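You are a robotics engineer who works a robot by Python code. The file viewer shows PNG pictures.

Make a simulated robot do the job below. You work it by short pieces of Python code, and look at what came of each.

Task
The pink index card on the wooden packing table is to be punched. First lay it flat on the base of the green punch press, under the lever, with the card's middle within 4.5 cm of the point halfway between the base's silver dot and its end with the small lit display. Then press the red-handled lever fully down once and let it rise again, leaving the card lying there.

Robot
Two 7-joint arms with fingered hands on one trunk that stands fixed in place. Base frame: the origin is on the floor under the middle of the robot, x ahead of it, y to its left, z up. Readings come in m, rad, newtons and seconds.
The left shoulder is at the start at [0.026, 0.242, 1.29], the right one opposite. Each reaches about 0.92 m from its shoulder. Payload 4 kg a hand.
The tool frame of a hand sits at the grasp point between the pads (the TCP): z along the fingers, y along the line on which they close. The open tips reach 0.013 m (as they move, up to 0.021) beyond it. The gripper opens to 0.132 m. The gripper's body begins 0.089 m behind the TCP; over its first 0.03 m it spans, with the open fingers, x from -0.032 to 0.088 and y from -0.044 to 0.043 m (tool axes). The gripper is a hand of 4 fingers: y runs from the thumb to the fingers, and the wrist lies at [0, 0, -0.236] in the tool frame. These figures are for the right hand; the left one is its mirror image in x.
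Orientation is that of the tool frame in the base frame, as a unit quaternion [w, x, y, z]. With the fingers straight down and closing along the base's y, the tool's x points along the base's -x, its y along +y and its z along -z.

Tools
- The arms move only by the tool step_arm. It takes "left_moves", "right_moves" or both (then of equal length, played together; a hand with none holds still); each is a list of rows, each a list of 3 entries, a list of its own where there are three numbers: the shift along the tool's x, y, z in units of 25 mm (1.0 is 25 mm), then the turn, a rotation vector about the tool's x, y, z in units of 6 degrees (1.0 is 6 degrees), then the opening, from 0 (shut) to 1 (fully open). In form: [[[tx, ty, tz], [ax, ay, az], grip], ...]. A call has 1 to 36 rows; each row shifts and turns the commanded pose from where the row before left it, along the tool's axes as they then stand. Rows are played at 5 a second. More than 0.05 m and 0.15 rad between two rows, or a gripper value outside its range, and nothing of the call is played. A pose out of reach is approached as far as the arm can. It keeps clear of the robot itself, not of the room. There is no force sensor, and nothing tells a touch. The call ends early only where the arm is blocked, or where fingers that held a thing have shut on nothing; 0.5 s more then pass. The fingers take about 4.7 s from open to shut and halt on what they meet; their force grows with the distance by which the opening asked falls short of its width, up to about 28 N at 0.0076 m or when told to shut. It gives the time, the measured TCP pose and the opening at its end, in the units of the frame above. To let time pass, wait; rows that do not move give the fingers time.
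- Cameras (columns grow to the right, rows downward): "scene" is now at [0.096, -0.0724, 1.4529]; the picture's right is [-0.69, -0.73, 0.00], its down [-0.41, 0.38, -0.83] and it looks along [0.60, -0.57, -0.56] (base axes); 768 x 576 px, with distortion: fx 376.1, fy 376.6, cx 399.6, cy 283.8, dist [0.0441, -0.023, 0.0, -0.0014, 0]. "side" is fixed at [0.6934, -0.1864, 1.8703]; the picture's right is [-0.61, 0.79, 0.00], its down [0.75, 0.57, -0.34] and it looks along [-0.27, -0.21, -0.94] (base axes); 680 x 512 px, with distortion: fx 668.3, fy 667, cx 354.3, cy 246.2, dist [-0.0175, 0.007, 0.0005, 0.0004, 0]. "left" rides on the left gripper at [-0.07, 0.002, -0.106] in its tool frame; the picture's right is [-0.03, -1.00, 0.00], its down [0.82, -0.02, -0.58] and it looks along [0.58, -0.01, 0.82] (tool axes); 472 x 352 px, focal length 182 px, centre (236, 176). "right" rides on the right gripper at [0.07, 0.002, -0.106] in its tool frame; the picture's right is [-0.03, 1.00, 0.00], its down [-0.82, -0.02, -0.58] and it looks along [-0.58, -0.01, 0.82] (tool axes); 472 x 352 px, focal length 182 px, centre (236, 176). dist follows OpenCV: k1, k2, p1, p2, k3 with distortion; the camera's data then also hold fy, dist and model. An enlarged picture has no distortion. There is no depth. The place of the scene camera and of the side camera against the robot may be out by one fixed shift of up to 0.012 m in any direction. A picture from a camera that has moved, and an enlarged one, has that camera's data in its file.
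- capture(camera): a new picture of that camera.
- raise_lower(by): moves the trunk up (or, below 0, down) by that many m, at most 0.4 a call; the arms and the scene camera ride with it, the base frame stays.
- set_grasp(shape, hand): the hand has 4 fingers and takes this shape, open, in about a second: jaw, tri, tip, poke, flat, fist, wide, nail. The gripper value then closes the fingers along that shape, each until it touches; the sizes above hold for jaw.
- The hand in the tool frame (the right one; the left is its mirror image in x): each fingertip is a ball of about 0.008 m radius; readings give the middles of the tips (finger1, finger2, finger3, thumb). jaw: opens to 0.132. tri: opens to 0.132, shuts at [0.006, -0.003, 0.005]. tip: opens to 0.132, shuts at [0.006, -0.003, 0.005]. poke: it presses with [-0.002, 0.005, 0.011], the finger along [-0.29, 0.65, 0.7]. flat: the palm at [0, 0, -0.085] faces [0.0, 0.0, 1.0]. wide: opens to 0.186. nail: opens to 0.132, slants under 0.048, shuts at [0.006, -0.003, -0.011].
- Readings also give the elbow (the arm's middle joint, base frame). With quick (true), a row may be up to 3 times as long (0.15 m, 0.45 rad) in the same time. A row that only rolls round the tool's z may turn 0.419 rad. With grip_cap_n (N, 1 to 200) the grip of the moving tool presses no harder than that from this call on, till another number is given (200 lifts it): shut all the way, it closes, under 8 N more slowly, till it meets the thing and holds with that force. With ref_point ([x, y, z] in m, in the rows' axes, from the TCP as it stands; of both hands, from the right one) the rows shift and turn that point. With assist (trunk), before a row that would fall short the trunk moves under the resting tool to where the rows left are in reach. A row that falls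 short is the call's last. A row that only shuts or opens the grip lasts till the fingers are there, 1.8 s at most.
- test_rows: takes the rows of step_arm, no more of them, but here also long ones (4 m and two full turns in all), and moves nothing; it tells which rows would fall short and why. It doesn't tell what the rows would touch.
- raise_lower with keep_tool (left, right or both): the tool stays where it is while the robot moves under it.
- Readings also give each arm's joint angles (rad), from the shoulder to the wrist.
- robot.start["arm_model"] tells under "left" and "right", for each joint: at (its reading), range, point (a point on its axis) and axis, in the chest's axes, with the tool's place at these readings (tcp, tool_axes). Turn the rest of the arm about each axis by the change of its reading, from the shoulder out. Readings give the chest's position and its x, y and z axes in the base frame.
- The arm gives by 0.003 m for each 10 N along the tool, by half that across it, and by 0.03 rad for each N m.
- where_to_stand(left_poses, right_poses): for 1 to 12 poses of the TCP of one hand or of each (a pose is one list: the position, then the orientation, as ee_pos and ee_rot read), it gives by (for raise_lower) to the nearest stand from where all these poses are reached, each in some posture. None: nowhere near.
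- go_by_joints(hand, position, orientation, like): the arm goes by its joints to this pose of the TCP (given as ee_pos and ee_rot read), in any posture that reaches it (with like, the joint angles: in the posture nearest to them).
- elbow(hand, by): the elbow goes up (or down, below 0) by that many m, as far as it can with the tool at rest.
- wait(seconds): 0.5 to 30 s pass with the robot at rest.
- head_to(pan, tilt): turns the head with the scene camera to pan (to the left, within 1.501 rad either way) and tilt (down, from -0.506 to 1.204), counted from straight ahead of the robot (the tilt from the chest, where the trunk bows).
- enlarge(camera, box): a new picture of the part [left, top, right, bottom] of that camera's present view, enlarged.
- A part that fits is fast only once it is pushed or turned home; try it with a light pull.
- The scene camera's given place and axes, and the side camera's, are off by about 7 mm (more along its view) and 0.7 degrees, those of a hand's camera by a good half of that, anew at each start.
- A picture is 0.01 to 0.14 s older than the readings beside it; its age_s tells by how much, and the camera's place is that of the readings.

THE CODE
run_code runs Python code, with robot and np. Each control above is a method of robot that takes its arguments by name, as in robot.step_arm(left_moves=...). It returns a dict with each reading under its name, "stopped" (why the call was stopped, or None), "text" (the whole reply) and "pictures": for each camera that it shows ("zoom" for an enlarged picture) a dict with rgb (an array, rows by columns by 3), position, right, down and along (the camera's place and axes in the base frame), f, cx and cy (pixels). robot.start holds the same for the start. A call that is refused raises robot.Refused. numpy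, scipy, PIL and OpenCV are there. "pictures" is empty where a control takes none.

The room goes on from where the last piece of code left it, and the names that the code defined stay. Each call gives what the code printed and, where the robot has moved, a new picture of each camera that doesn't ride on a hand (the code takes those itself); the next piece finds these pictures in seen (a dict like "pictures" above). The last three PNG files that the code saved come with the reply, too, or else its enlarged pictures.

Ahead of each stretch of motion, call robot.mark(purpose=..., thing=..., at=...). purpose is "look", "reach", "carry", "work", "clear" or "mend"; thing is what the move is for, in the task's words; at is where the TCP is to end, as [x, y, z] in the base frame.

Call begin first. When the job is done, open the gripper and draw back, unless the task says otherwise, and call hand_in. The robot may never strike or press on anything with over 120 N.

Request:
begin()

```text
The code runs in /workdir/runs/start0.
clock: 0.0
left_ee_pos: [0.4675, -0.0645, 1.2738]
left_ee_rot: [0.0, 0.0, 1.0, -0.001]
left_opening: 0.1321
left_shape: jaw
left_fingertips: [[-0.0179, 0.0738, 0.0061], [0.0184, 0.0743, 0.0051], [0.018, -0.0734, 0.005], [-0.0188, -0.0745, 0.0047]]
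left_joint angles: [1.941, 0.051, -1.396, 1.292, -1.279, 1.841, -0.258]
left_elbow: [0.355, 0.2308, 1.4159]
right_ee_pos: [0.3602, -0.4089, 1.3359]
right_ee_rot: [0.0, 0.001, 1.0, 0.001]
right_opening: 0.1321
right_shape: jaw
right_fingertips: [[0.0182, 0.0745, 0.0052], [-0.0177, 0.0744, 0.005], [-0.0174, -0.074, 0.0044], [0.0178, -0.0741, 0.0045]]
right_joint angles: [0.058, 2.3, 0.265, 1.815, -0.791, 1.632, 1.93]
right_elbow: [0.0478, -0.4972, 1.5332]
trunk travel left (down, up): [-0.516, 0.24]
chest position: [0.0082, -0.0, 1.2895]
chest axes: [[0.9997, 0.0, -0.0236], [0.0, 1.0, 0.0001], [0.0236, -0.0001, 0.9997]]
head pan, tilt: [-0.757, 0.592]
at 0 s; pictures: scene, side
```

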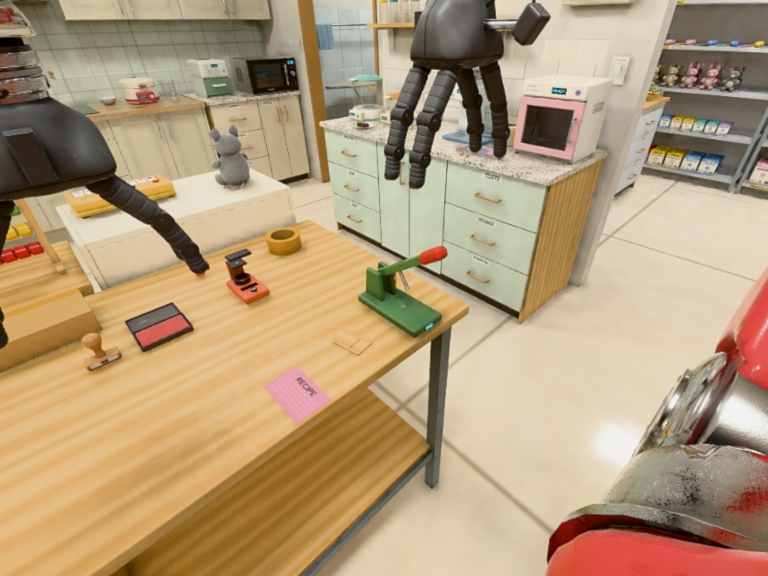

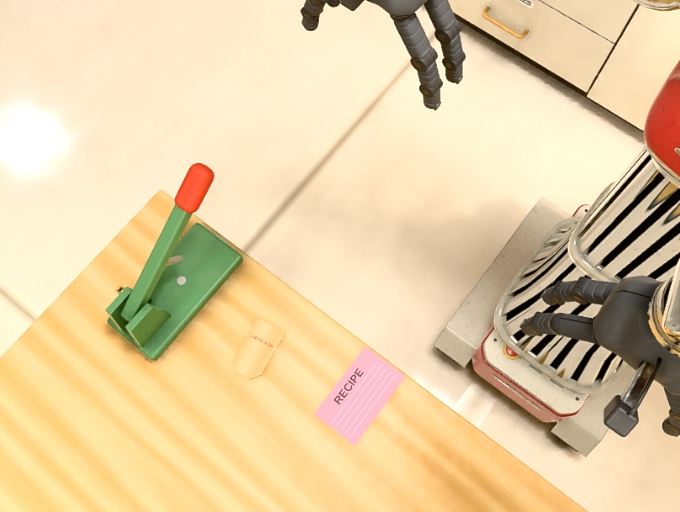

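```python
print(robot.start.keys())
print(robot.start['text'] if 'text' in robot.start else '')
for k,v in robot.start['pictures'].items():
    print(k, {a:b for a,b in v.items() if a!='rgb'})
print(robot.start['arm_model'])
z1=robot.enlarge(camera='scene',box=[340,230,470,350])
z2=robot.enlarge(camera='side',box=[80,150,280,370])
z3=robot.enlarge(camera='side',box=[290,330,430,460])
print({a:b for a,b in z1['pictures']['zoom'].items() if a!='rgb'}, z1['pictures']['zoom']['rgb'].shape)
```

```text
dict_keys(['stopped', 'text', 'clock', 'left_ee_pos', 'left_ee_rot', 'left_opening', 'left_shape', 'left_fingertips', 'left_joint angles', 'left_elbow', 'right_ee_pos', 'right_ee_rot', 'right_opening', 'right_shape', 'right_fingertips', 'right_joint angles', 'right_elbow', 'trunk travel left (down, up)', 'chest position', 'chest axes', 'head pan, tilt', 'pictures', 'arm_model'])
clock: 0.0
left_ee_pos: [0.4675, -0.0645, 1.2738]
left_ee_rot: [0.0, 0.0, 1.0, -0.001]
left_opening: 0.1321
left_shape: jaw
left_fingertips: [[-0.0179, 0.0738, 0.0061], [0.0184, 0.0743, 0.0051], [0.018, -0.0734, 0.005], [-0.0188, -0.0745, 0.0047]]
left_joint angles: [1.941, 0.051, -1.396, 1.292, -1.279, 1.841, -0.258]
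left_elbow: [0.355, 0.2308, 1.4159]
right_ee_pos: [0.3602, -0.4089, 1.3359]
right_ee_rot: [0.0, 0.001, 1.0, 0.001]
right_opening: 0.1321
right_shape: jaw
right_fingertips: [[0.0182, 0.0745, 0.0052], [-0.0177, 0.0744, 0.005], [-0.0174, -0.074, 0.0044], [0.0178, -0.0741, 0.0045]]
right_joint angles: [0.058, 2.3, 0.265, 1.815, -0.791, 1.632, 1.93]
right_elbow: [0.0478, -0.4972, 1.5332]
trunk travel left (down, up): [-0.516, 0.24]
chest position: [0.0082, -0.0, 1.2895]
chest axes: [[0.9997, 0.0, -0.0236], [0.0, 1.0, 0.0001], [0.0236, -0.0001, 0.9997]]
head pan, tilt: [-0.757, 0.592]
scene {'position': array([ 0.096 , -0.0724,  1.4529]), 'right': array([-6.865e-01, -7.271e-01,  4.000e-04]), 'down': array([-0.4058,  0.3826, -0.83  ]), 'along': array([ 0.6033, -0.57  , -0.5578]), 'f': 376.1, 'cx': 399.6, 'cy': 283.8, 'fy': 376.6, 'dist': array([ 0.0441, -0.023 ,  0.    , -0.0014,  0.    ]), 'model': 'radial', 'age_s': 0.044}
right {'position': array([ 0.2902, -0.4049,  1.4432]), 'right': array([2.670e-02, 9.996e-01, 3.000e-04]), 'down': array([ 0.8153, -0.022 ,  0.5786]), 'along': array([ 0.5784, -0.0152, -0.8156]), 'f': 182.2, 'cx': 236.0, 'cy': 176.0, 'age_s': 0.021}
left {'position': array([ 0.5387, -0.0626,  1.3797]), 'right': array([ 2.790e-02, -9.996e-01,  3.000e-04]), 'down': array([-0.8167, -0.0226,  0.5766]), 'along': array([-0.5764, -0.0163, -0.817 ]), 'f': 182.2, 'cx': 236.0, 'cy': 176.0, 'age_s': 0.042}
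side {'position': array([ 0.6934, -0.1864,  1.8703]), 'right': array([-0.6086,  0.7935,  0.    ]), 'down': array([ 0.7452,  0.5716, -0.3436]), 'along': array([-0.2726, -0.2091, -0.9391]), 'f': 668.3, 'cx': 354.3, 'cy': 246.2, 'fy': 667.0, 'dist': array([-0.0175,  0.007 ,  0.0005,  0.0004,  0.    ]), 'model': 'radial', 'age_s': 0.034}
{'left': {'at': [1.94046, 0.05131, -1.39557, 1.29154, -1.28002, 1.84167, -0.25848], 'range': [[-1.15192, 2.96706], [-0.40143, 2.56563], [-2.56563, 2.56563], [0.03491, 2.51327], [-2.86234, 2.86234], [-2.00713, 2.00713], [-3.00197, 3.00197]], 'point': [[0.0191, 0.1705, 0.0015], [0.0191, 0.2425, 0.0015], [0.1178, 0.2479, 0.0398], [0.3478, 0.2303, 0.1349], [0.4007, 0.1429, 0.1726], [0.4542, -0.0638, 0.2333], [0.4555, -0.0638, 0.1784]], 'axis': [[0.0, -1.0, 0.0001], [-0.362, 0.0001, 0.9322], [-0.931, -0.0513, -0.3615], [0.3648, -0.1742, -0.9147], [-0.2412, 0.9311, -0.2735], [0.9661, 0.257, 0.0229], [-0.0238, 0.0002, 0.9997]], 'slides': [False, False, False, False, False, False, False], 'tcp': [0.4598, -0.0638, -0.0029], 'tool_axes': [[-0.9997, -0.0015, -0.0238], [-0.0015, 1.0, -0.0002], [0.0238, -0.0002, -0.9997]]}, 'right': {'at': [0.0569, 2.30069, 0.26546, 1.81444, -0.79133, 1.63101, 1.93033], 'range': [[-1.15192, 2.96706], [-0.40143, 2.56563], [-2.56563, 2.56563], [0.03491, 2.51327], [-2.86234, 2.86234], [-2.00713, 2.00713], [-3.00197, 3.00197]], 'point': [[0.0191, -0.1703, 0.0015], [0.0191, -0.2423, 0.0015], [0.015, -0.3214, 0.0721], [0.0348, -0.5004, 0.2446], [0.1382, -0.4849, 0.2751], [0.3454, -0.4073, 0.2935], [0.3467, -0.4073, 0.2385]], 'axis': [[0.0, -1.0, 0.0001], [-0.9983, 0.0, -0.0576], [-0.0384, -0.7452, 0.6657], [-0.3035, 0.6434, 0.7028], [0.9332, 0.3496, 0.0829], [-0.3501, 0.9367, -0.0086], [0.0243, -0.0001, -0.9997]], 'slides': [False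, False, False, False, False, False, False], 'tcp': [0.3511, -0.4074, 0.0572], 'tool_axes': [[-0.9997, 0.0018, -0.0243], [0.0018, 1.0, -0.0001], [0.0243, -0.0001, -0.9997]]}}
{'position': array([ 0.096 , -0.0724,  1.4529]), 'right': array([-6.865e-01, -7.271e-01,  4.000e-04]), 'down': array([-0.4058,  0.3826, -0.83  ]), 'along': array([ 0.6033, -0.57  , -0.5578]), 'f': 1809.7, 'cx': 357.9, 'cy': 258.1, 'age_s': 0.044} (576, 768, 3)
at 0 s; pictures: 002_zoom.png, 003_zoom.png, 004_zoom.png
```

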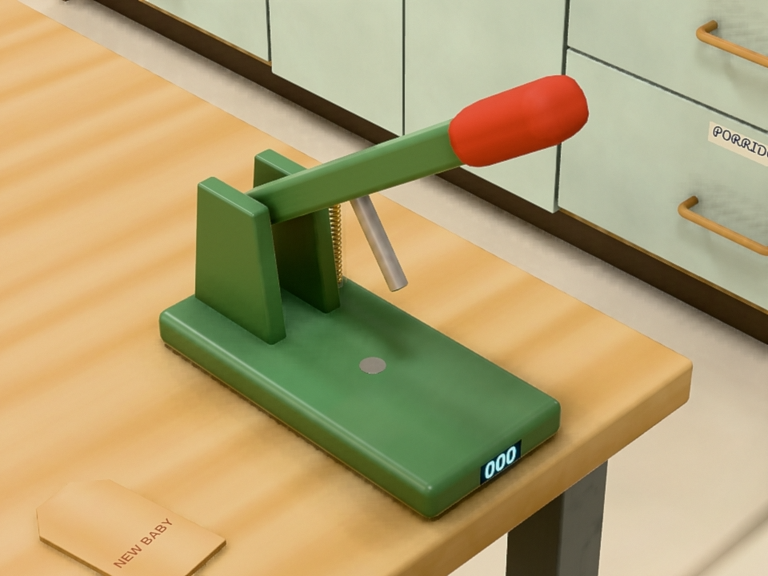

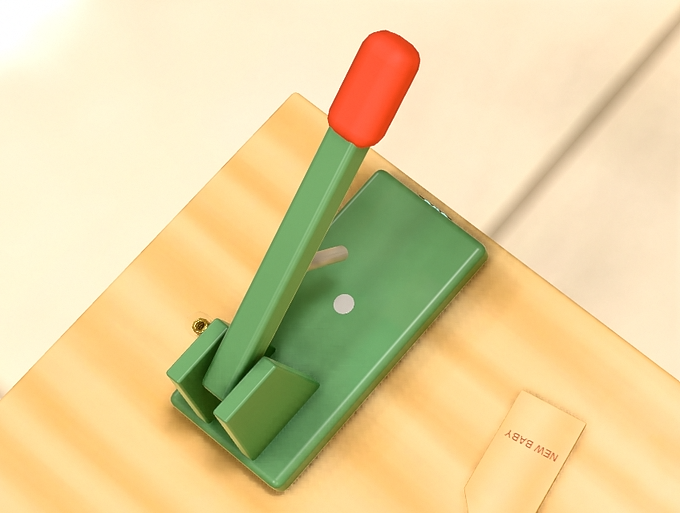

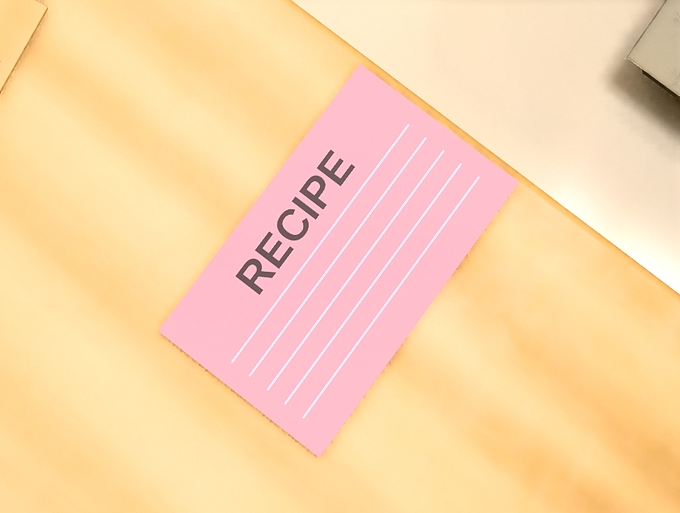

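```python
from PIL import Image
import cv2
P1=z1['pictures']['zoom'];P2=z2['pictures']['zoom'];P3=z3['pictures']['zoom']
z4=robot.enlarge(camera='scene',box=[245,330,385,435]);P4=z4['pictures']['zoom']
Image.fromarray(P4['rgb']).save('a.png')
def ray(P,uv):
    u,v=uv
    if 'dist' in P:
        K=np.array([[P['f'],0,P['cx']],[0,P.get('fy',P['f']),P['cy']],[0,0,1]])
        x,y=cv2.undistortPoints(np.array([[[u,v]]],float),K,np.array(P['dist'])).ravel()
    else:
        x=(u-P['cx'])/P['f'];y=(v-P['cy'])/P.get('fy',P['f'])
    d=x*np.array(P['right'])+y*np.array(P['down'])+np.array(P['along'])
    return np.array(P['position']),d/np.linalg.norm(d)
def tri(*obs):
    A=np.zeros((3,3));b=np.zeros(3);rs=[]
    for P,uv in obs:
        o,d=ray(P,uv);M=np.eye(3)-np.outer(d,d);A+=M;b+=M@o;rs.append((o,M))
    p=np.linalg.solve(A,b)
    return p,[round(float(np.linalg.norm(M@(p-o))),4) for o,M in rs]
def onz(P,uv,z):
    o,d=ray(P,uv);return o+d*(z-o[2])/d[2]
def proj(P,p):
    q=np.array(p)-P['position'];c=np.array([q@P['right'],q@P['down'],q@P['along']])
    if 'dist' in P:
        K=np.array([[P['f'],0,P['cx']],[0,P.get('fy',P['f']),P['cy']],[0,0,1]])
        return cv2.projectPoints(c[None],np.zeros(3),np.zeros(3),K,np.array(P['dist']))[0].ravel()
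    return np.array([P['cx']+P['f']*c[0]/c[2],P['cy']+P['f']*c[1]/c[2]])
np.set_printoptions(precision=4,suppress=True)
R0=robot.capture(camera='right')['pictures']['right'];L0=robot.capture(camera='left')['pictures']['left']
Image.fromarray(R0['rgb']).resize((944,704),Image.LANCZOS).save('r.png')
Image.fromarray(L0['rgb']).resize((944,704),Image.LANCZOS).save('l.png')
```

```text
at 0 s; pictures: a.png, r.png, l.png
```

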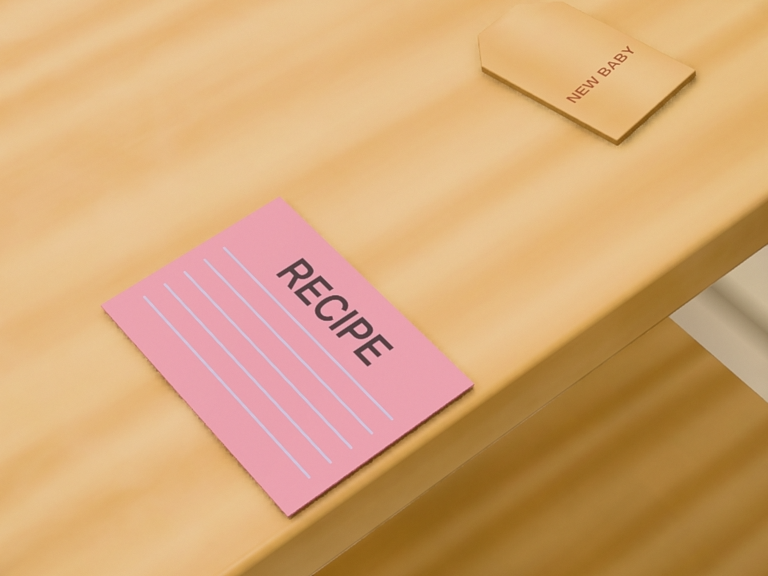

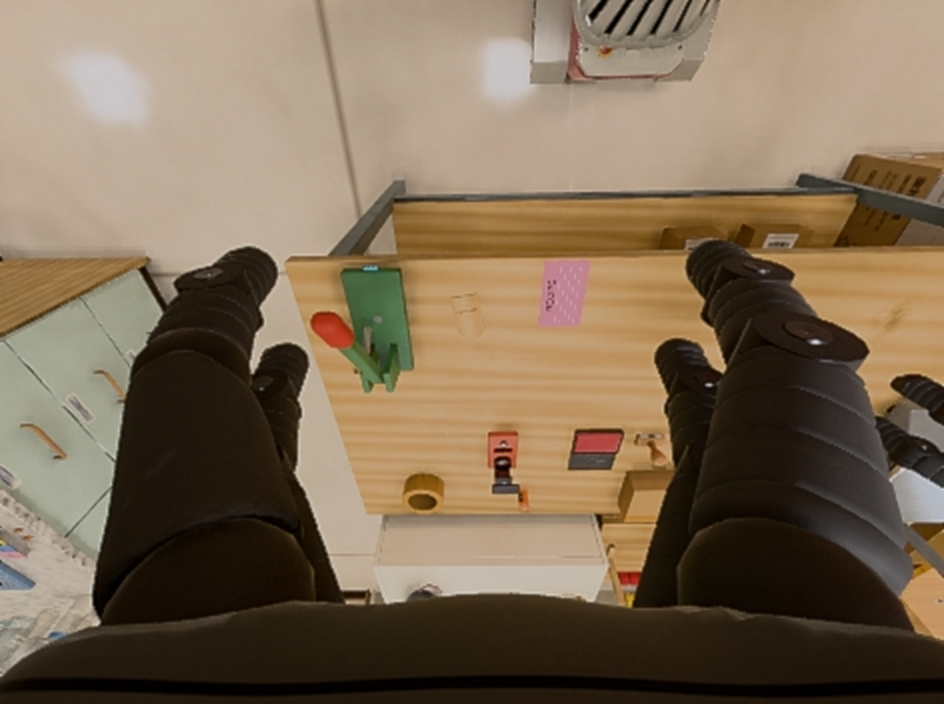

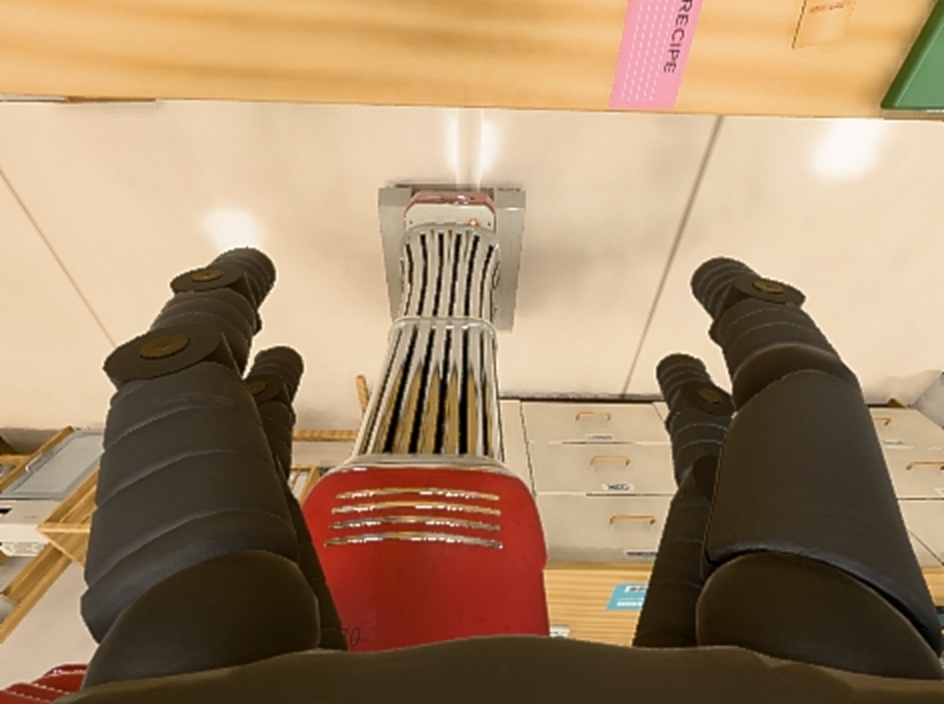

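```python
pts={
'card near-right':((P4,(474,385)),(P3,(361,64))),
'card near-left':((P4,(289,515)),(P3,(519,180))),
'card far-left':((P4,(102,306)),(P3,(321,457))),
'card far-right':((P4,(281,197)),(P3,(160,331))),
'dot':((P1,(372.5,365.5)),(P2,(343.5,304))),
'table corner':((P1,(692,361)),(P2,(295,92))),
'punch tip':((P1,(399,286)),(P2,(344,252))),
'red ctr':((P1,(519,120)),(P2,(374,89))),
'base top near-left':((P1,(432,490)),(P2,(485,250))),
'base top near-right':((P1,(560,402)),(P2,(381,170))),
'base top far-left':((P1,(160,314)),(P2,(276,486))),
'tag nr':((P4,(696,70)),(P2,(523,390))),
'tag nl':((P4,(617,139)),(P2,(586,423))),
}
T={}
for k,o in pts.items():
    T[k],e=tri(*o);print(k,T[k],e)
z5=robot.enlarge(camera='right',box=[135,115,245,205]);P5=z5['pictures']['zoom']
z6=robot.enlarge(camera='right',box=[245,115,325,175]);P6=z6['pictures']['zoom']
z7=robot.enlarge(camera='left',box=[285,0,375,70]);P7=z7['pictures']['zoom']
```

```text
card near-right [ 0.5218 -0.2983  0.8785] [0.0017, 0.0017]
card near-left [ 0.5206 -0.2254  0.8778] [0.0023, 0.0023]
card far-left [ 0.645  -0.2235  0.874 ] [0.0019, 0.0019]
card far-right [ 0.6459 -0.2972  0.8758] [0.0014, 0.0014]
dot [ 0.6164 -0.5755  0.9022] [0.0011, 0.0011]
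table corner [ 0.5214 -0.7142  0.8853] [0.0011, 0.0011]
punch tip [ 0.5962 -0.5737  0.962 ] [0.0014, 0.0014]
red ctr [ 0.5277 -0.5748  1.0806] [0.0018, 0.0018]
base top near-left [ 0.5308 -0.5289  0.9012] [0.0009, 0.0009]
base top near-right [ 0.5312 -0.6195  0.9037] [0.0004, 0.0004]
base top far-left [ 0.7303 -0.5298  0.897 ] [0.0012, 0.0012]
tag nr [ 0.5862 -0.452   0.8826] [0.0005, 0.0005]
tag nl [ 0.578  -0.4056  0.8818] [0.0005, 0.0005]
at 0 s; pictures: 008_zoom.png, 009_zoom.png, 010_zoom.png
```

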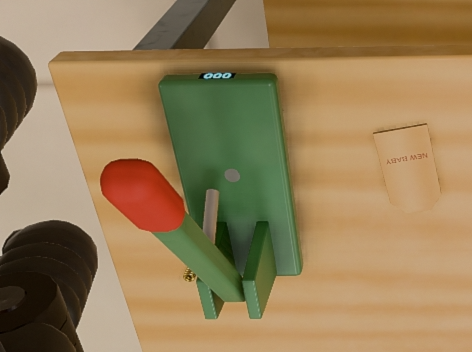

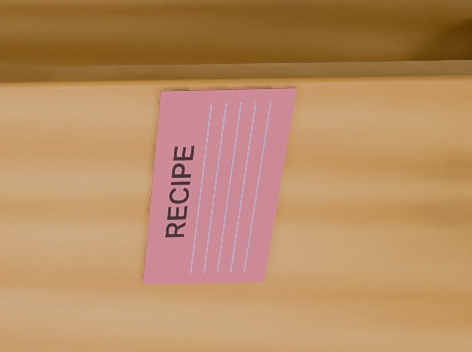

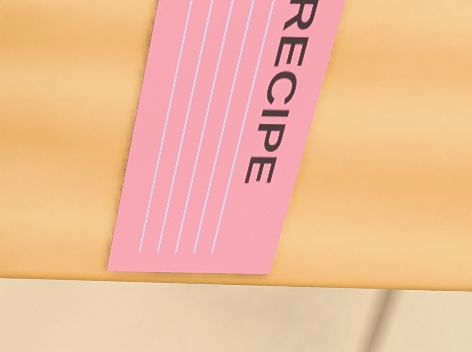

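```python
from scipy.optimize import least_squares
from scipy.spatial.transform import Rotation as Rot
obs={
'cnr':[('scene',P4,(474,385)),('side',P3,(361,64)),('right',P6,(161.5,91.5)),('left',P7,(270,274.5))],
'cnl':[('scene',P4,(289,515)),('side',P3,(519,180)),('right',P6,(296.5,88)),('left',P7,(107,270.5))],
'cfl':[('scene',P4,(102,306)),('side',P3,(321,457)),('right',P6,(263.5,282.5))],
'cfr':[('scene',P4,(281,197)),('side',P3,(160,331)),('right',P6,(143.5,283.5))],
'dot':[('scene',P1,(372.5,365.5)),('side',P2,(343.5,304)),('right',P5,(232,175.5))],
'tc':[('scene',P1,(692,361)),('side',P2,(295,92)),('right',P5,(49,63))],
'tagr':[('scene',P4,(696,70)),('side',P2,(523,390)),('right',P5,(373,133.5))],
'tagl':[('scene',P4,(617,139)),('side',P2,(586,423)),('right',P5,(427,125))],
'red':[('scene',P1,(519,120)),('side',P2,(374,89)),('right',P5,(144,195))],
'ptip':[('scene',P1,(399,286)),('side',P2,(344,252)),('right',P5,(212,192))],
}
for k,o in obs.items():
    print(k,tri(*[(P,uv) for c,P,uv in o]))
print(tri((P6,(161.5,91.5)),(P7,(270,274.5))),tri((P6,(296.5,88)),(P7,(107,270.5))))
cams=['scene','side','right','left'];names=list(obs)
def corr(P,c):
    Q=dict(P);R=Rot.from_rotvec(c[3:]).as_matrix()
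    Q['position']=np.array(P['position'])+c[:3]
    for a in('right','down','along'):Q[a]=R@np.array(P[a])
    return Q
def res(x):
    C={c:x[6*i:6*i+6] for i,c in enumerate(cams)};X={n:x[24+3*i:27+3*i] for i,n in enumerate(names)}
    r=[]
    for c in cams:
        s=1 if c in('scene','side') else .55
        r+=list(C[c][:3]/(0.006*s))+list(C[c][3:]/(0.008*s))
    for n in names:
        for c,P,uv in obs[n]:
            o,d=ray(corr(P,C[c]),uv);e=X[n]-o;e=e-d*(e@d);r+=list(e/(0.0015 if n in('red','ptip','tc') else 0.0005))
    for n in('cnl','cfl','cfr'):r.append((X[n][2]-X['cnr'][2])/0.0002)
    r.append((X['tc'][2]+0.0012-X['cnr'][2])/0.0015)
    r.append((X['tagr'][2]-0.001-X['cnr'][2])/0.001);r.append((X['tagr'][2]-X['tagl'][2])/0.0002)
    return np.array(r)
x0=np.concatenate([np.zeros(24)]+[tri(*[(P,uv) for c,P,uv in obs[n]])[0] for n in names])
s=least_squares(res,x0);print(s.cost)
cov=np.linalg.inv(s.jac.T@s.jac);sd=np.sqrt(np.diag(cov))
C={c:s.x[6*i:6*i+6] for i,c in enumerate(cams)};X={n:s.x[24+3*i:27+3*i] for i,n in enumerate(names)}
for c in cams:print(c,C[c])
for i,n in enumerate(names):print(n,X[n],sd[24+3*i:27+3*i])
```

```text
cnr (array([ 0.5233, -0.2966,  0.8741]), [0.0048, 0.0018, 0.0083, 0.0084])
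cnl (array([ 0.5225, -0.2225,  0.8741]), [0.0059, 0.002, 0.008, 0.0088])
cfl (array([ 0.643 , -0.2216,  0.8757]), [0.0032, 0.0026, 0.0038])
cfr (array([ 0.6436, -0.2955,  0.8757]), [0.003, 0.0027, 0.0046])
dot (array([ 0.6137, -0.5773,  0.8967]), [0.006, 0.0023, 0.0076])
tc (array([ 0.5163, -0.7167,  0.879 ]), [0.0081, 0.0039, 0.0113])
tagr (array([ 0.5833, -0.4518,  0.8792]), [0.0045, 0.0028, 0.0067])
tagl (array([ 0.5751, -0.4046,  0.8797]), [0.0037, 0.003, 0.0061])
red (array([ 0.5242, -0.5773,  1.075 ]), [0.0072, 0.0024, 0.0083])
ptip (array([ 0.5938, -0.5763,  0.9563]), [0.0062, 0.0017, 0.0072])
(array([ 0.5255, -0.2946,  0.8669]), [0.0074, 0.0074]) (array([ 0.5251, -0.2189,  0.8665]), [0.0071, 0.0071])
17.535229103952698
scene [-0.0067  0.0088  0.0082  0.0131 -0.0072 -0.0171]
side [ 0.0006 -0.0002  0.001   0.001  -0.0018 -0.005 ]
right [ 0.0072 -0.0012 -0.0015 -0.0042 -0.0039  0.0056]
left [-0.0054 -0.0014 -0.0013 -0.0001  0.0048 -0.0018]
cnr [ 0.5235 -0.2955  0.8759] [0.0028 0.0028 0.0061]
cnl [ 0.523  -0.2214  0.8759] [0.0028 0.0026 0.0061]
cfl [ 0.6478 -0.2207  0.8759] [0.0034 0.0028 0.0061]
cfr [ 0.6479 -0.295   0.8759] [0.0034 0.0029 0.0061]
dot [ 0.6159 -0.5779  0.896 ] [0.0034 0.0044 0.0061]
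tc [ 0.5181 -0.7193  0.8744] [0.0033 0.0057 0.0062]
tagr [ 0.5867 -0.4521  0.8776] [0.0031 0.0035 0.0061]
tagl [ 0.579  -0.4047  0.8777] [0.003  0.0033 0.0061]
red [ 0.5251 -0.5779  1.0755] [0.003  0.0042 0.0047]
ptip [ 0.5955 -0.5769  0.9563] [0.0034 0.0044 0.0058]
at 0 s; pictures: none, as the robot has not moved
```

```python
def cP(P,c):return corr(P,C[c])
S1,S2,S5,S4=cP(P1,'scene'),cP(P2,'side'),cP(P5,'right'),cP(P4,'scene')
def ony(P,uv,y):
    o,d=ray(P,uv);return o+d*(y-o[1])/d[1]
def onx(P,uv,x):
    o,d=ray(P,uv);return o+d*(x-o[0])/d[0]
print('display',tri((S1,(500,463)),(S5,(217,76))))
print('upright front bottom',onz(S1,(277,345),0.896),onz(S2,(319,385),0.896))
print('upright top',tri((S1,(268,206)),(S2,(265,357))),tri((S1,(198,183)),(S2,(222,420))))
print('base bottom',onz(S1,(432,520),0.875),onz(S1,(559,433),0.875))
print('red ends',ony(S1,(588,102),-0.578),ony(S1,(455,143),-0.578))
print('lever side top',ony(S1,(272,196),-0.569),ony(S1,(449,133),-0.569))
print('lever side bottom',ony(S1,(275,224),-0.569),ony(S1,(461,165),-0.569))
print('punch',ony(S1,(359,197),-0.578),ony(S1,(399,287),-0.578))
print('table edge',onz(S4,(500,390),0.875),onz(S4,(768,194),0.875),onx(S4,(768,243),0.518),onx(S4,(314,575),0.518))
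print('edge side',onz(cP(P3,'side'),(291,0),0.875),onz(cP(P3,'side'),(680,296),0.875),onz(S2,(680,384),0.875))
def q2R(q):return Rot.from_quat([q[1],q[2],q[3],q[0]]).as_matrix()
def R2q(R):
    q=Rot.from_matrix(R).as_quat();return [q[3],q[0],q[1],q[2]]
def Rp(th,up=1,yaw=0):
    th=np.radians(th);z=np.array([np.cos(th),0,-np.sin(th)]);y=up*np.array([np.sin(th),0,np.cos(th)])
    return Rot.from_euler('z',yaw,degrees=True).as_matrix()@np.column_stack([np.cross(y,z),y,z])
def rows_from(poses,p,R):
    rows=[]
    for p1,R1,g in poses:
        rows.append([list(map(float,R.T@(np.array(p1)-p)/0.025)),list(map(float,Rot.from_matrix(R.T@R1).as_rotvec()/np.radians(6))),float(g)])
        p,R=np.array(p1),R1
    return rows
def seg(p0,R0_,g0,p1,R1,g1,n=None,v=0.035,w=0.12,ease=False):
    p0=np.array(p0,float);p1=np.array(p1,float);rv=Rot.from_matrix(R0_.T@R1).as_rotvec()
    if n is None:n=int(max(1,np.ceil(np.linalg.norm(p1-p0)/v),np.ceil(np.linalg.norm(rv)/w)))
    out=[]
    for i in range(1,n+1):
        t=i/n
        if ease:t=0.5*t+0.5*(3*t*t-2*t**3)
        out.append((p0+(p1-p0)*t,R0_@Rot.from_rotvec(rv*t).as_matrix(),g0+(g1-g0)*t))
    return out
p0=np.array(robot.start['right_ee_pos']);Rr0=q2R(robot.start['right_ee_rot'])
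for up in(1,-1):
    W=[([0.52,-0.258,0.92],Rp(45,up),.6),([0.525,-0.258,0.855],Rp(45,up),.6),([0.49,-0.258,0.855],Rp(45,up),.6),([0.497,-0.258,0.876],Rp(0,up),.2),([0.45,-0.3,0.92],Rp(0,up),0),([0.45,-0.578,0.92],Rp(0,up),0),([0.51,-0.578,0.897],Rp(0,up),0),([0.42,-0.578,0.9],Rp(0,up),0),([0.42,-0.578,1.1],Rp(20,up),0),([0.52,-0.578,1.12],Rp(45,up),0),([0.5,-0.578,0.97],Rp(45,up),0)]
    r=robot.test_rows(right_moves=rows_from(W,p0,Rr0));print(up,r['text'])
```

```text
display (array([ 0.5282, -0.5781,  0.8831]), [0.0001, 0.0001])
upright front bottom [ 0.6637 -0.5549  0.896 ] [ 0.6658 -0.5538  0.896 ]
upright top (array([ 0.6747, -0.5625,  0.9731]), [0.0003, 0.0003]) (array([ 0.7188, -0.5554,  0.9716]), [0.0012, 0.0012])
base bottom [ 0.5298 -0.5318  0.875 ] [ 0.5289 -0.6234  0.875 ]
red ends [ 0.489  -0.578   1.0992] [ 0.562  -0.578   1.0498]
lever side top [ 0.6784 -0.569   0.9747] [ 0.5574 -0.569   1.0606]
lever side bottom [ 0.6771 -0.569   0.9584] [ 0.5499 -0.569   1.0474]
punch [ 0.6243 -0.578   0.9939] [ 0.5972 -0.578   0.954 ]
table edge [ 0.5157 -0.3008  0.875 ] [ 0.5176 -0.4285  0.875 ] [ 0.518  -0.4276  0.8484] [ 0.518  -0.2226  0.8479]
edge side [ 0.5199 -0.332   0.875 ] [ 0.5214 -0.1491  0.875 ] [ 0.5208 -0.3726  0.875 ]
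1 right hand would fall short: row 1, 2, 3, 4, 5, 6, 7, 8 (row 1: joint 2, 7 at its end (1 is at the shoulder); short by 0.212 m and 0.768 rad; another posture of the arm reaches the last pose; with assist the robot looks for a place from which the rows are in reach)
right fingertips at the last pose, as now bent (base frame): [[0.555, -0.559, 1.021], [0.555, -0.595, 1.021], [0.451, -0.595, 0.916], [0.451, -0.559, 0.916]]
-1 right hand would fall short: row 1, 2, 3, 4, 5, 6, 7, 8, 9, 10 (row 1: joint 1, 5 at its end (1 is at the shoulder); short by 0.021 m and 0.087 rad; another posture of the arm reaches the last pose; with assist the robot looks for a place from which the rows are in reach)
right fingertips at the last pose, as now bent (base frame): [[0.451, -0.595, 0.916], [0.451, -0.559, 0.916], [0.555, -0.559, 1.021], [0.555, -0.595, 1.021]]
at 0 s; pictures: scene, side
```

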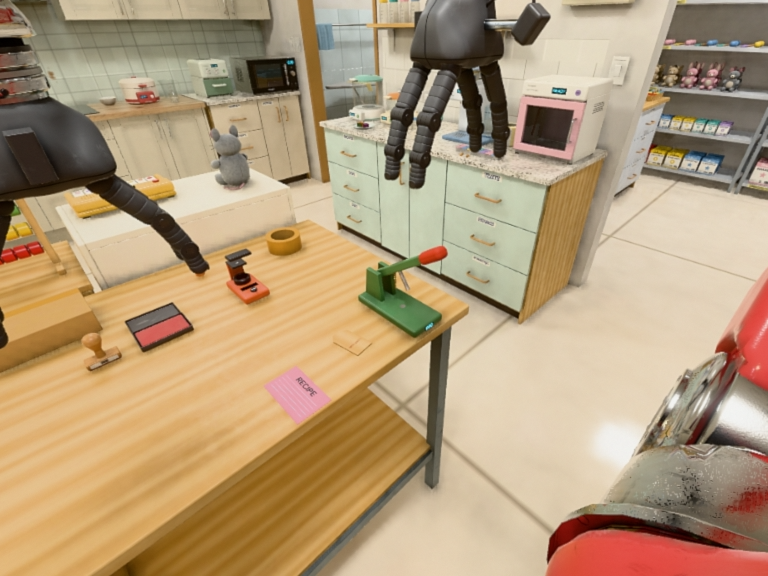

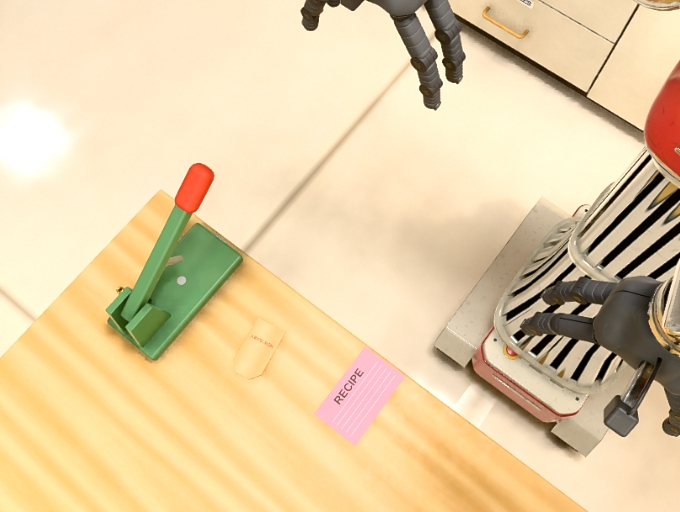

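```python
M=robot.start['arm_model']['right']
cp=np.array(robot.start['chest position']);cA=np.array(robot.start['chest axes']).T
lo,hi=np.array(M['range']).T
def fk(q,dz=0,pts=False):
    R=np.eye(3);t=np.zeros(3);J=[]
    for i in range(7):
        a=np.array(M['axis'][i]);a/=np.linalg.norm(a);p=np.array(M['point'][i])
        J.append(cp+[0,0,dz]+cA@(R@p+t))
        Ri=Rot.from_rotvec(a*(q[i]-M['at'][i])).as_matrix()
        t=R@(p-Ri@p)+t;R=R@Ri
    P=cp+[0,0,dz]+cA@(R@np.array(M['tcp'])+t);RR=cA@R@np.array(M['tool_axes']).T
    return (P,RR,np.array(J)) if pts else (P,RR)
q0=np.array(robot.start['right_joint angles'])
print(fk(q0,pts=True))
def ik(p,R,qi,dz=0,w=0.0,qref=None):
    qref=qi if qref is None else qref
    def f(q):
        P,RR=fk(q,dz);return np.concatenate([(P-p)*5,Rot.from_matrix(R.T@RR).as_rotvec(),w*(q-qref)])
    s=least_squares(f,np.clip(qi,lo+.06,hi-.06),bounds=(lo+.05,hi-.05),max_nfev=60)
    return s.x,np.linalg.norm(s.fun[:6])
rng=np.random.default_rng(0)
for up in(1,-1):
  for name,p,R in(('drag',[0.525,-0.258,0.86],Rp(45,up)),('pinch',[0.497,-0.258,0.876],Rp(0,up)),('place',[0.51,-0.578,0.897],Rp(0,up))):
    sols=[]
    for i in range(25):
        q,e=ik(np.array(p),R,rng.uniform(lo,hi))
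        if e<1e-3:sols.append(q)
    sols.sort(key=lambda q:-np.minimum(q-lo,hi-q).min())
    print(up,name,len(sols))
    for q in sols[:6]:print('   ',q.round(2),np.minimum(q-lo,hi-q).min().round(2),fk(q,pts=True)[2][3].round(2))
```

```text
(array([ 0.3601, -0.4074,  1.3384]), array([[-1.    ,  0.0013,  0.0001],
       [ 0.0013,  1.    ,  0.0005],
       [-0.0001,  0.0005, -1.    ]]), array([[ 0.0273, -0.1703,  1.2905],
       [ 0.0273, -0.2423,  1.2905],
       [ 0.0248, -0.3215,  1.3611],
       [ 0.0485, -0.5006,  1.533 ],
       [ 0.1526, -0.4851,  1.5611],
       [ 0.3601, -0.4075,  1.5747],
       [ 0.3601, -0.4075,  1.5197]]))
1 drag 6
    [-0.01  0.24 -0.13  1.99  0.07 -1.15  0.24] 0.52 [ 0.05 -0.32  0.95]
    [-0.01  0.26 -0.15  1.99  0.08 -1.15  0.27] 0.52 [ 0.05 -0.33  0.95]
    [ 0.55  0.93 -1.1   1.99  0.14 -1.05  1.22] 0.52 [ 0.16 -0.51  1.09]
    [-0.02  0.08 -0.01  1.99  0.05 -1.16  0.05] 0.48 [ 0.04 -0.27  0.94]
    [-0.02  0.05  0.01  1.99  0.05 -1.16  0.02] 0.46 [ 0.04 -0.26  0.94]
    [ 1.43  0.87 -2.22  1.99  0.11 -0.97  1.91] 0.34 [ 0.27 -0.5   1.23]
1 pinch 13
    [-0.17  0.56 -0.53  1.78  1.59  0.62 -1.14] 0.73 [-0.01 -0.42  0.98]
    [-0.27  0.36 -0.29  1.78 -1.77 -0.38  2.05] 0.73 [-0.04 -0.36  0.96]
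    [-0.12  0.62 -0.62  1.78 -1.5  -0.7   2.01] 0.73 [ 0.01 -0.43  0.99]
    [ 0.41  0.87 -1.4   1.78  1.93  1.18 -1.  ] 0.73 [ 0.13 -0.49  1.06]
    [ 0.16  0.82 -1.07  1.78 -1.31 -1.    2.07] 0.73 [ 0.08 -0.48  1.03]
    [ 0.37  0.87 -1.35  1.78 -1.22 -1.15  2.13] 0.73 [ 0.12 -0.49  1.06]
1 place 16
    [ 0.08  1.2  -0.85  1.33  1.37  0.82 -0.06] 1.18 [ 0.06 -0.56  1.14]
    [ 0.3   1.25 -1.18  1.33  1.5   0.92 -0.08] 1.09 [ 0.08 -0.57  1.16]
    [-0.11  1.1  -0.51  1.33  1.17  0.7  -0.01] 1.04 [ 0.03 -0.55  1.12]
    [ 0.56  1.26 -1.54  1.33  1.61  1.01 -0.08] 1.0 [ 0.1  -0.57  1.17]
    [-0.23  0.93 -0.16  1.33  0.77  0.53  0.19] 0.92 [ 0.   -0.52  1.07]
    [-0.23  0.9  -0.12  1.33  0.7   0.51  0.23] 0.92 [ 0.   -0.52  1.07]
-1 drag 9
    [ 0.18  0.7  -0.58  1.99  0.12 -1.1  -2.33] 0.52 [ 0.1  -0.46  1.02]
    [ 0.58  0.94 -1.15  1.99  0.14 -1.04 -1.89] 0.52 [ 0.16 -0.51  1.1 ]
    [ 0.8   0.97 -1.43  1.99  0.13 -1.02 -1.72] 0.52 [ 0.19 -0.52  1.13]
    [ 1.01  0.98 -1.68  1.99  0.13 -1.01 -1.58] 0.52 [ 0.21 -0.52  1.16]
    [ 1.21  0.95 -1.94  1.99  0.12 -0.99 -1.43] 0.52 [ 0.24 -0.51  1.19]
    [ 1.35  0.91 -2.12  1.99  0.11 -0.98 -1.31] 0.45 [ 0.26 -0.5   1.22]
-1 pinch 15
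    [-0.27  0.35 -0.28  1.78 -1.78 -0.38 -1.09] 0.73 [-0.04 -0.36  0.96]
    [ 0.15  0.81 -1.05  1.78  1.82  0.99  2.07] 0.73 [ 0.08 -0.48  1.03]
    [-0.18  0.54 -0.5   1.78 -1.57 -0.6  -1.14] 0.73 [-0.01 -0.41  0.98]
    [ 0.27  0.85 -1.22  1.78  1.88  1.09  2.1 ] 0.73 [ 0.1  -0.49  1.05]
    [ 0.02  0.74 -0.85  1.78 -1.4  -0.87 -1.1 ] 0.73 [ 0.05 -0.46  1.01]
    [ 0.29  0.85 -1.24  1.78 -1.26 -1.1  -1.03] 0.73 [ 0.1  -0.49  1.05]
-1 place 15
    [ 0.2   1.23 -1.04  1.33 -1.69 -0.88 -0.08] 1.13 [ 0.07 -0.57  1.15]
    [ 0.23  1.24 -1.08  1.33 -1.68 -0.89 -0.08] 1.12 [ 0.07 -0.57  1.15]
    [-0.17  0.52  0.37  1.33 -0.6   0.49 -2.02] 0.92 [-0.   -0.43  0.99]
    [-0.19  0.57  0.3   1.33 -0.42  0.46 -2.14] 0.86 [-0.01 -0.44  1.  ]
    [-0.14  0.46  0.45  1.33 -0.79  0.54 -1.91] 0.86 [ 0.   -0.41  0.98]
    [-0.18  1.02 -0.33  1.33 -2.14 -0.61  0.06] 0.72 [ 0.02 -0.54  1.1 ]
at 0 s; pictures: none, as the robot has not moved
```

```python
def jac(q,dz):
    P,R=fk(q,dz);J=np.zeros((6,7))
    for i in range(7):
        d=q.copy();d[i]+=1e-5;P2_,R2=fk(d,dz);J[:3,i]=(P2_-P)/1e-5;J[3:,i]=Rot.from_matrix(R2@R.T).as_rotvec()/1e-5
    return P,R,J
def follow(q,W,dz=0):
    out=[];mm=9
    for p1,R1 in W:
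        P,R=fk(q,dz)
        for p,Rt,g in seg(P,R,0,p1,R1,0,v=.03,w=.1):
            for it in range(2):
                P,R,J=jac(q,dz);e=np.concatenate([p-P,Rot.from_matrix(Rt@R.T).as_rotvec()])
                q=q+J.T@np.linalg.solve(J@J.T+1e-5*np.eye(6),e)
            mm=min(mm,np.minimum(q-lo,hi-q).min())
        out.append(q.copy())
    return out,mm
for dz in(0,-0.15):
 for up,qs in((1,[0.18,0.7,-0.58,1.99,0.12,-1.1,0.8]),(1,[0.55,0.93,-1.1,1.99,0.14,-1.05,1.22]),(1,[1.01,0.98,-1.68,1.99,0.13,-1.01,1.56]),(-1,[0.58,0.94,-1.15,1.99,0.14,-1.04,-1.89])):
    q,e=ik(np.array([0.52,-0.258,0.90]),Rp(45,up),np.array(qs),dz)
    W=[([0.49,-0.258,0.855],Rp(45,up)),([0.497,-0.258,0.876],Rp(0,up)),([0.47,-0.3,0.92],Rp(0,up)),([0.51,-0.578,0.897],Rp(0,up)),([0.42,-0.578,0.9],Rp(0,up)),([0.42,-0.578,1.1],Rp(45,up)),([0.52,-0.578,1.12],Rp(80,up)),([0.5,-0.578,0.98],Rp(80,up))]
    o,mm=follow(q,W,dz)
    print('dz',dz,'up',up,q.round(2),round(e,4),'margin',round(mm,2))
    for a in o:print('     ',a.round(2))
    pp=np.array([fk(q0+(q-q0)*t,dz)[0] for t in np.linspace(0,1,11)]);d=pp[-1]-pp[0];d/=np.linalg.norm(d)
    print('  dev',max(np.linalg.norm((p-pp[0])-d*((p-pp[0])@d)) for p in pp).round(3),pp[[2,5,8]].round(2).tolist())
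```

```text
dz 0 up 1 [ 0.2   0.72 -0.55  2.09  0.18 -1.2   0.8 ] 0.0 margin -2.86
      [ 0.08  0.73 -0.56  2.07  0.07 -1.1   0.85]
      [-0.36  0.31 -0.23  1.8  -1.45 -0.3   1.72]
      [-0.4   0.42 -0.14  1.97 -1.58 -0.3   1.91]
      [-0.17  1.05 -0.38  1.33 -2.09 -0.64  3.18]
      [-0.56  1.14 -0.22  1.51 -1.96 -0.81  3.1 ]
      [-2.92  0.93  2.27  2.06 -0.14  0.04  2.11]
      [-3.79  0.49  2.72  1.37  0.03  0.83  2.49]
      [-4.01  0.61  2.82  1.44  0.03  0.54  2.43]
  dev 0.178 [[0.45, -0.35, 1.29], [0.57, -0.37, 1.25], [0.6, -0.37, 1.05]]
dz 0 up 1 [ 0.57  0.97 -1.06  2.09  0.21 -1.13  1.19] 0.0 margin -2.13
      [ 0.47  0.97 -1.09  2.08  0.06 -1.07  1.28]
      [ 0.13  0.8  -1.02  1.78 -1.33 -0.98  2.07]
      [ 0.06  0.99 -0.98  1.97 -1.28 -1.01  2.07]
      [ 0.15  1.22 -0.97  1.33 -1.72 -0.86  3.07]
      [-0.07  1.37 -1.01  1.51 -1.62 -1.09  3.02]
      [ 0.24  2.2  -0.86  2.06 -1.85  0.04  3.8 ]
      [-0.91  2.98 -0.88  1.37 -2.29 -1.02  5.13]
      [-1.08  2.87 -0.71  1.44 -2.16 -0.75  4.97]
  dev 0.161 [[0.44, -0.37, 1.28], [0.56, -0.38, 1.22], [0.59, -0.35, 1.04]]
dz 0 up 1 [ 1.04  1.03 -1.63  2.09  0.21 -1.07  1.5 ] 0.0 margin -0.06
      [ 0.93  1.02 -1.66  2.08  0.05 -1.06  1.59]
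      [ 0.6   0.88 -1.66  1.78 -1.13 -1.3   2.19]
      [ 0.61  1.07 -1.67  1.97 -1.14 -1.3   2.19]
      [ 0.67  1.26 -1.69  1.33 -1.49 -1.04  3.06]
      [ 0.55  1.39 -1.75  1.51 -1.5  -1.22  3.02]
      [ 0.24  2.2  -0.87  2.06 -0.58  0.04  2.54]
      [-0.58  2.47 -0.21  1.37 -0.39  0.86  2.76]
      [-0.82  2.38 -0.16  1.44 -0.42  0.57  2.75]
  dev 0.144 [[0.43, -0.39, 1.28], [0.54, -0.39, 1.2], [0.58, -0.33, 1.02]]
dz 0 up -1 [ 0.61  0.98 -1.11  2.09  0.21 -1.12 -1.92] 0.0 margin 0.23
      [ 0.5   0.98 -1.14  2.08  0.06 -1.07 -1.84]
      [ 0.17  0.82 -1.08  1.78 -1.31 -1.01 -1.06]
      [ 0.11  1.01 -1.04  1.97 -1.26 -1.04 -1.06]
      [ 0.2   1.23 -1.03  1.33 -1.7  -0.88 -0.08]
      [-0.01  1.37 -1.08  1.51 -1.61 -1.11 -0.12]
      [ 0.49  2.07 -0.93  2.06 -1.53  0.25  0.24]
      [-0.68  2.02  0.48  1.37 -1.18  1.22  0.02]
      [-0.92  1.97  0.44  1.44 -1.24  0.91  0.05]
  dev 0.16 [[0.44, -0.38, 1.28], [0.56, -0.38, 1.22], [0.59, -0.35, 1.04]]
dz -0.15 up 1 [ 0.4   0.66 -0.36  2.3   0.4  -1.63  0.67] 0.0 margin -2.62
      [ 0.23  0.7  -0.37  2.35  0.31 -1.52  0.71]
      [-0.26  0.45 -0.22  2.24 -0.74 -0.51  1.05]
      [-0.37  0.62 -0.09  2.39 -0.6  -0.57  1.07]
      [-0.43  0.84  0.4   1.76 -0.42  0.12  1.33]
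      [-0.73  0.71  0.65  1.92 -0.42  0.22  1.33]
      [-2.94  0.56  2.37  1.99  0.23  0.37  2.  ]
      [-3.69  0.33  2.54  1.17  0.2   1.19  2.41]
      [-3.77  0.4   2.59  1.44  0.23  0.82  2.33]
  dev 0.199 [[0.45, -0.33, 1.17], [0.56, -0.36, 1.22], [0.6, -0.38, 1.04]]
dz -0.15 up 1 [ 0.73  1.   -0.83  2.3   0.54 -1.43  1.05] 0.0 margin -2.26
      [ 0.6   1.04 -0.87  2.35  0.41 -1.37  1.13]
      [ 0.18  1.   -0.91  2.24 -0.94 -1.04  1.69]
      [ 0.12  1.22 -0.84  2.39 -0.88 -1.08  1.78]
      [ 0.01  1.62 -0.8   1.76 -1.4  -0.83  2.94]
      [-0.09  1.82 -1.02  1.92 -1.38 -1.17  3.  ]
      [-0.17  2.88 -0.96  1.99 -1.97 -0.7   4.41]
      [-0.77  3.01 -1.02  1.17 -2.39 -1.34  5.26]
      [-0.86  2.99 -0.91  1.44 -2.28 -1.01  5.08]
  dev 0.18 [[0.44, -0.34, 1.17], [0.55, -0.35, 1.19], [0.59, -0.35, 1.03]]
dz -0.15 up 1 [ 1.18  1.12 -1.36  2.3   0.59 -1.29  1.28] 0.0 margin -0.18
      [ 1.08  1.14 -1.42  2.35  0.43 -1.26  1.36]
      [ 0.71  1.09 -1.53  2.24 -0.9  -1.28  1.89]
      [ 0.72  1.3  -1.52  2.39 -0.88 -1.24  1.93]
      [ 0.74  1.6  -1.49  1.76 -1.42 -0.79  2.93]
      [ 0.65  1.77 -1.61  1.92 -1.48 -0.99  2.97]
      [ 0.75  2.15 -0.74  1.99 -1.15  0.68  3.14]
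      [-0.44  2.27  0.27  1.17 -0.86  1.39  2.99]
      [-0.47  2.12  0.15  1.44 -1.01  1.1   3.1 ]
  dev 0.162 [[0.43, -0.36, 1.17], [0.54, -0.36, 1.18], [0.59, -0.33, 1.02]]
dz -0.15 up -1 [ 0.77  1.02 -0.87  2.3   0.55 -1.42 -2.07] 0.0 margin -0.47
      [ 0.64  1.06 -0.92  2.35  0.41 -1.35 -1.99]
      [ 0.23  1.01 -0.97  2.24 -0.94 -1.07 -1.43]
      [ 0.18  1.24 -0.91  2.39 -0.89 -1.1  -1.34]
      [ 0.09  1.61 -0.88  1.76 -1.4  -0.82 -0.21]
      [-0.02  1.81 -1.08  1.92 -1.4  -1.15 -0.15]
      [-0.15  2.86 -0.94  1.99 -2.   -0.67  1.29]
      [-0.76  3.01 -1.    1.17 -2.41 -1.33  2.13]
      [-0.85  2.98 -0.89  1.44 -2.3  -1.    1.95]
  dev 0.179 [[0.44, -0.34, 1.17], [0.55, -0.35, 1.19], [0.59, -0.35, 1.03]]
at 0 s; pictures: none, as the robot has not moved
```

```python
ph=np.array([0.505,-0.258,0.95]);Rh=Rp(45,-1)
qh,e=ik(ph,Rh,np.array([0.61,0.98,-1.11,2.09,0.21,-1.12,-1.92]));print(qh,e)
tips=np.array(robot.start['right_fingertips'])
worst=9
for t in np.linspace(0,1,41):
    P,R=fk(q0+(qh-q0)*t);tp=P+tips@R.T
    worst=min(worst,min(np.hypot(max(0,0.519-a[0]),max(0,a[2]-0.875)) for a in tp))
print('clearance',worst)
assert worst>0.04
def st(r):
    p=np.array(r['right_ee_pos']);R=q2R(r['right_ee_rot'])
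    print('stopped',r['stopped'],'clock',r['clock'],'pos',p,'z',R[:,2],'y',R[:,1],'open',r['right_opening'])
    print(' q',r['right_joint angles'],'chest',r['chest position']);print(' tips tool',r['right_fingertips']);print(' tips base',(p+np.array(r['right_fingertips'])@R.T).round(4).tolist())
    return p,R
robot.mark(purpose='reach',thing='pink index card',at=list(map(float,ph)))
r=robot.go_by_joints(hand='right',position=list(map(float,ph)),orientation=list(map(float,R2q(Rh))),like=list(map(float,qh)))
st(r)
H1=robot.capture(camera='right')['pictures']['right'];Image.fromarray(H1['rgb']).resize((944,704),Image.LANCZOS).save('r.png')
```

```text
[ 0.6436  1.0325 -1.0562  2.2286  0.2957 -1.226  -1.939 ] 2.6379957988729363e-14
clearance 0.049897260256045864
stopped None clock 6.7 pos [ 0.5053 -0.2578  0.9506] z [ 0.7068 -0.0045 -0.7074] y [-0.7075 -0.0003 -0.7068] open 0.1321
 q [0.675, 1.037, -1.08, 2.231, 0.305, -1.232, -1.929] chest [0.0063, -0.0009, 1.2873]
 tips tool [[0.0182, 0.0745, 0.0052], [-0.0177, 0.0744, 0.005], [-0.0174, -0.074, 0.0044], [0.0178, -0.0741, 0.0045]]
 tips base [[0.4562, -0.276, 0.8943], [0.4563, -0.2401, 0.8944], [0.5608, -0.2404, 0.9997], [0.5609, -0.2756, 0.9998]]
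at 7 s; pictures: scene, side, r.png
```

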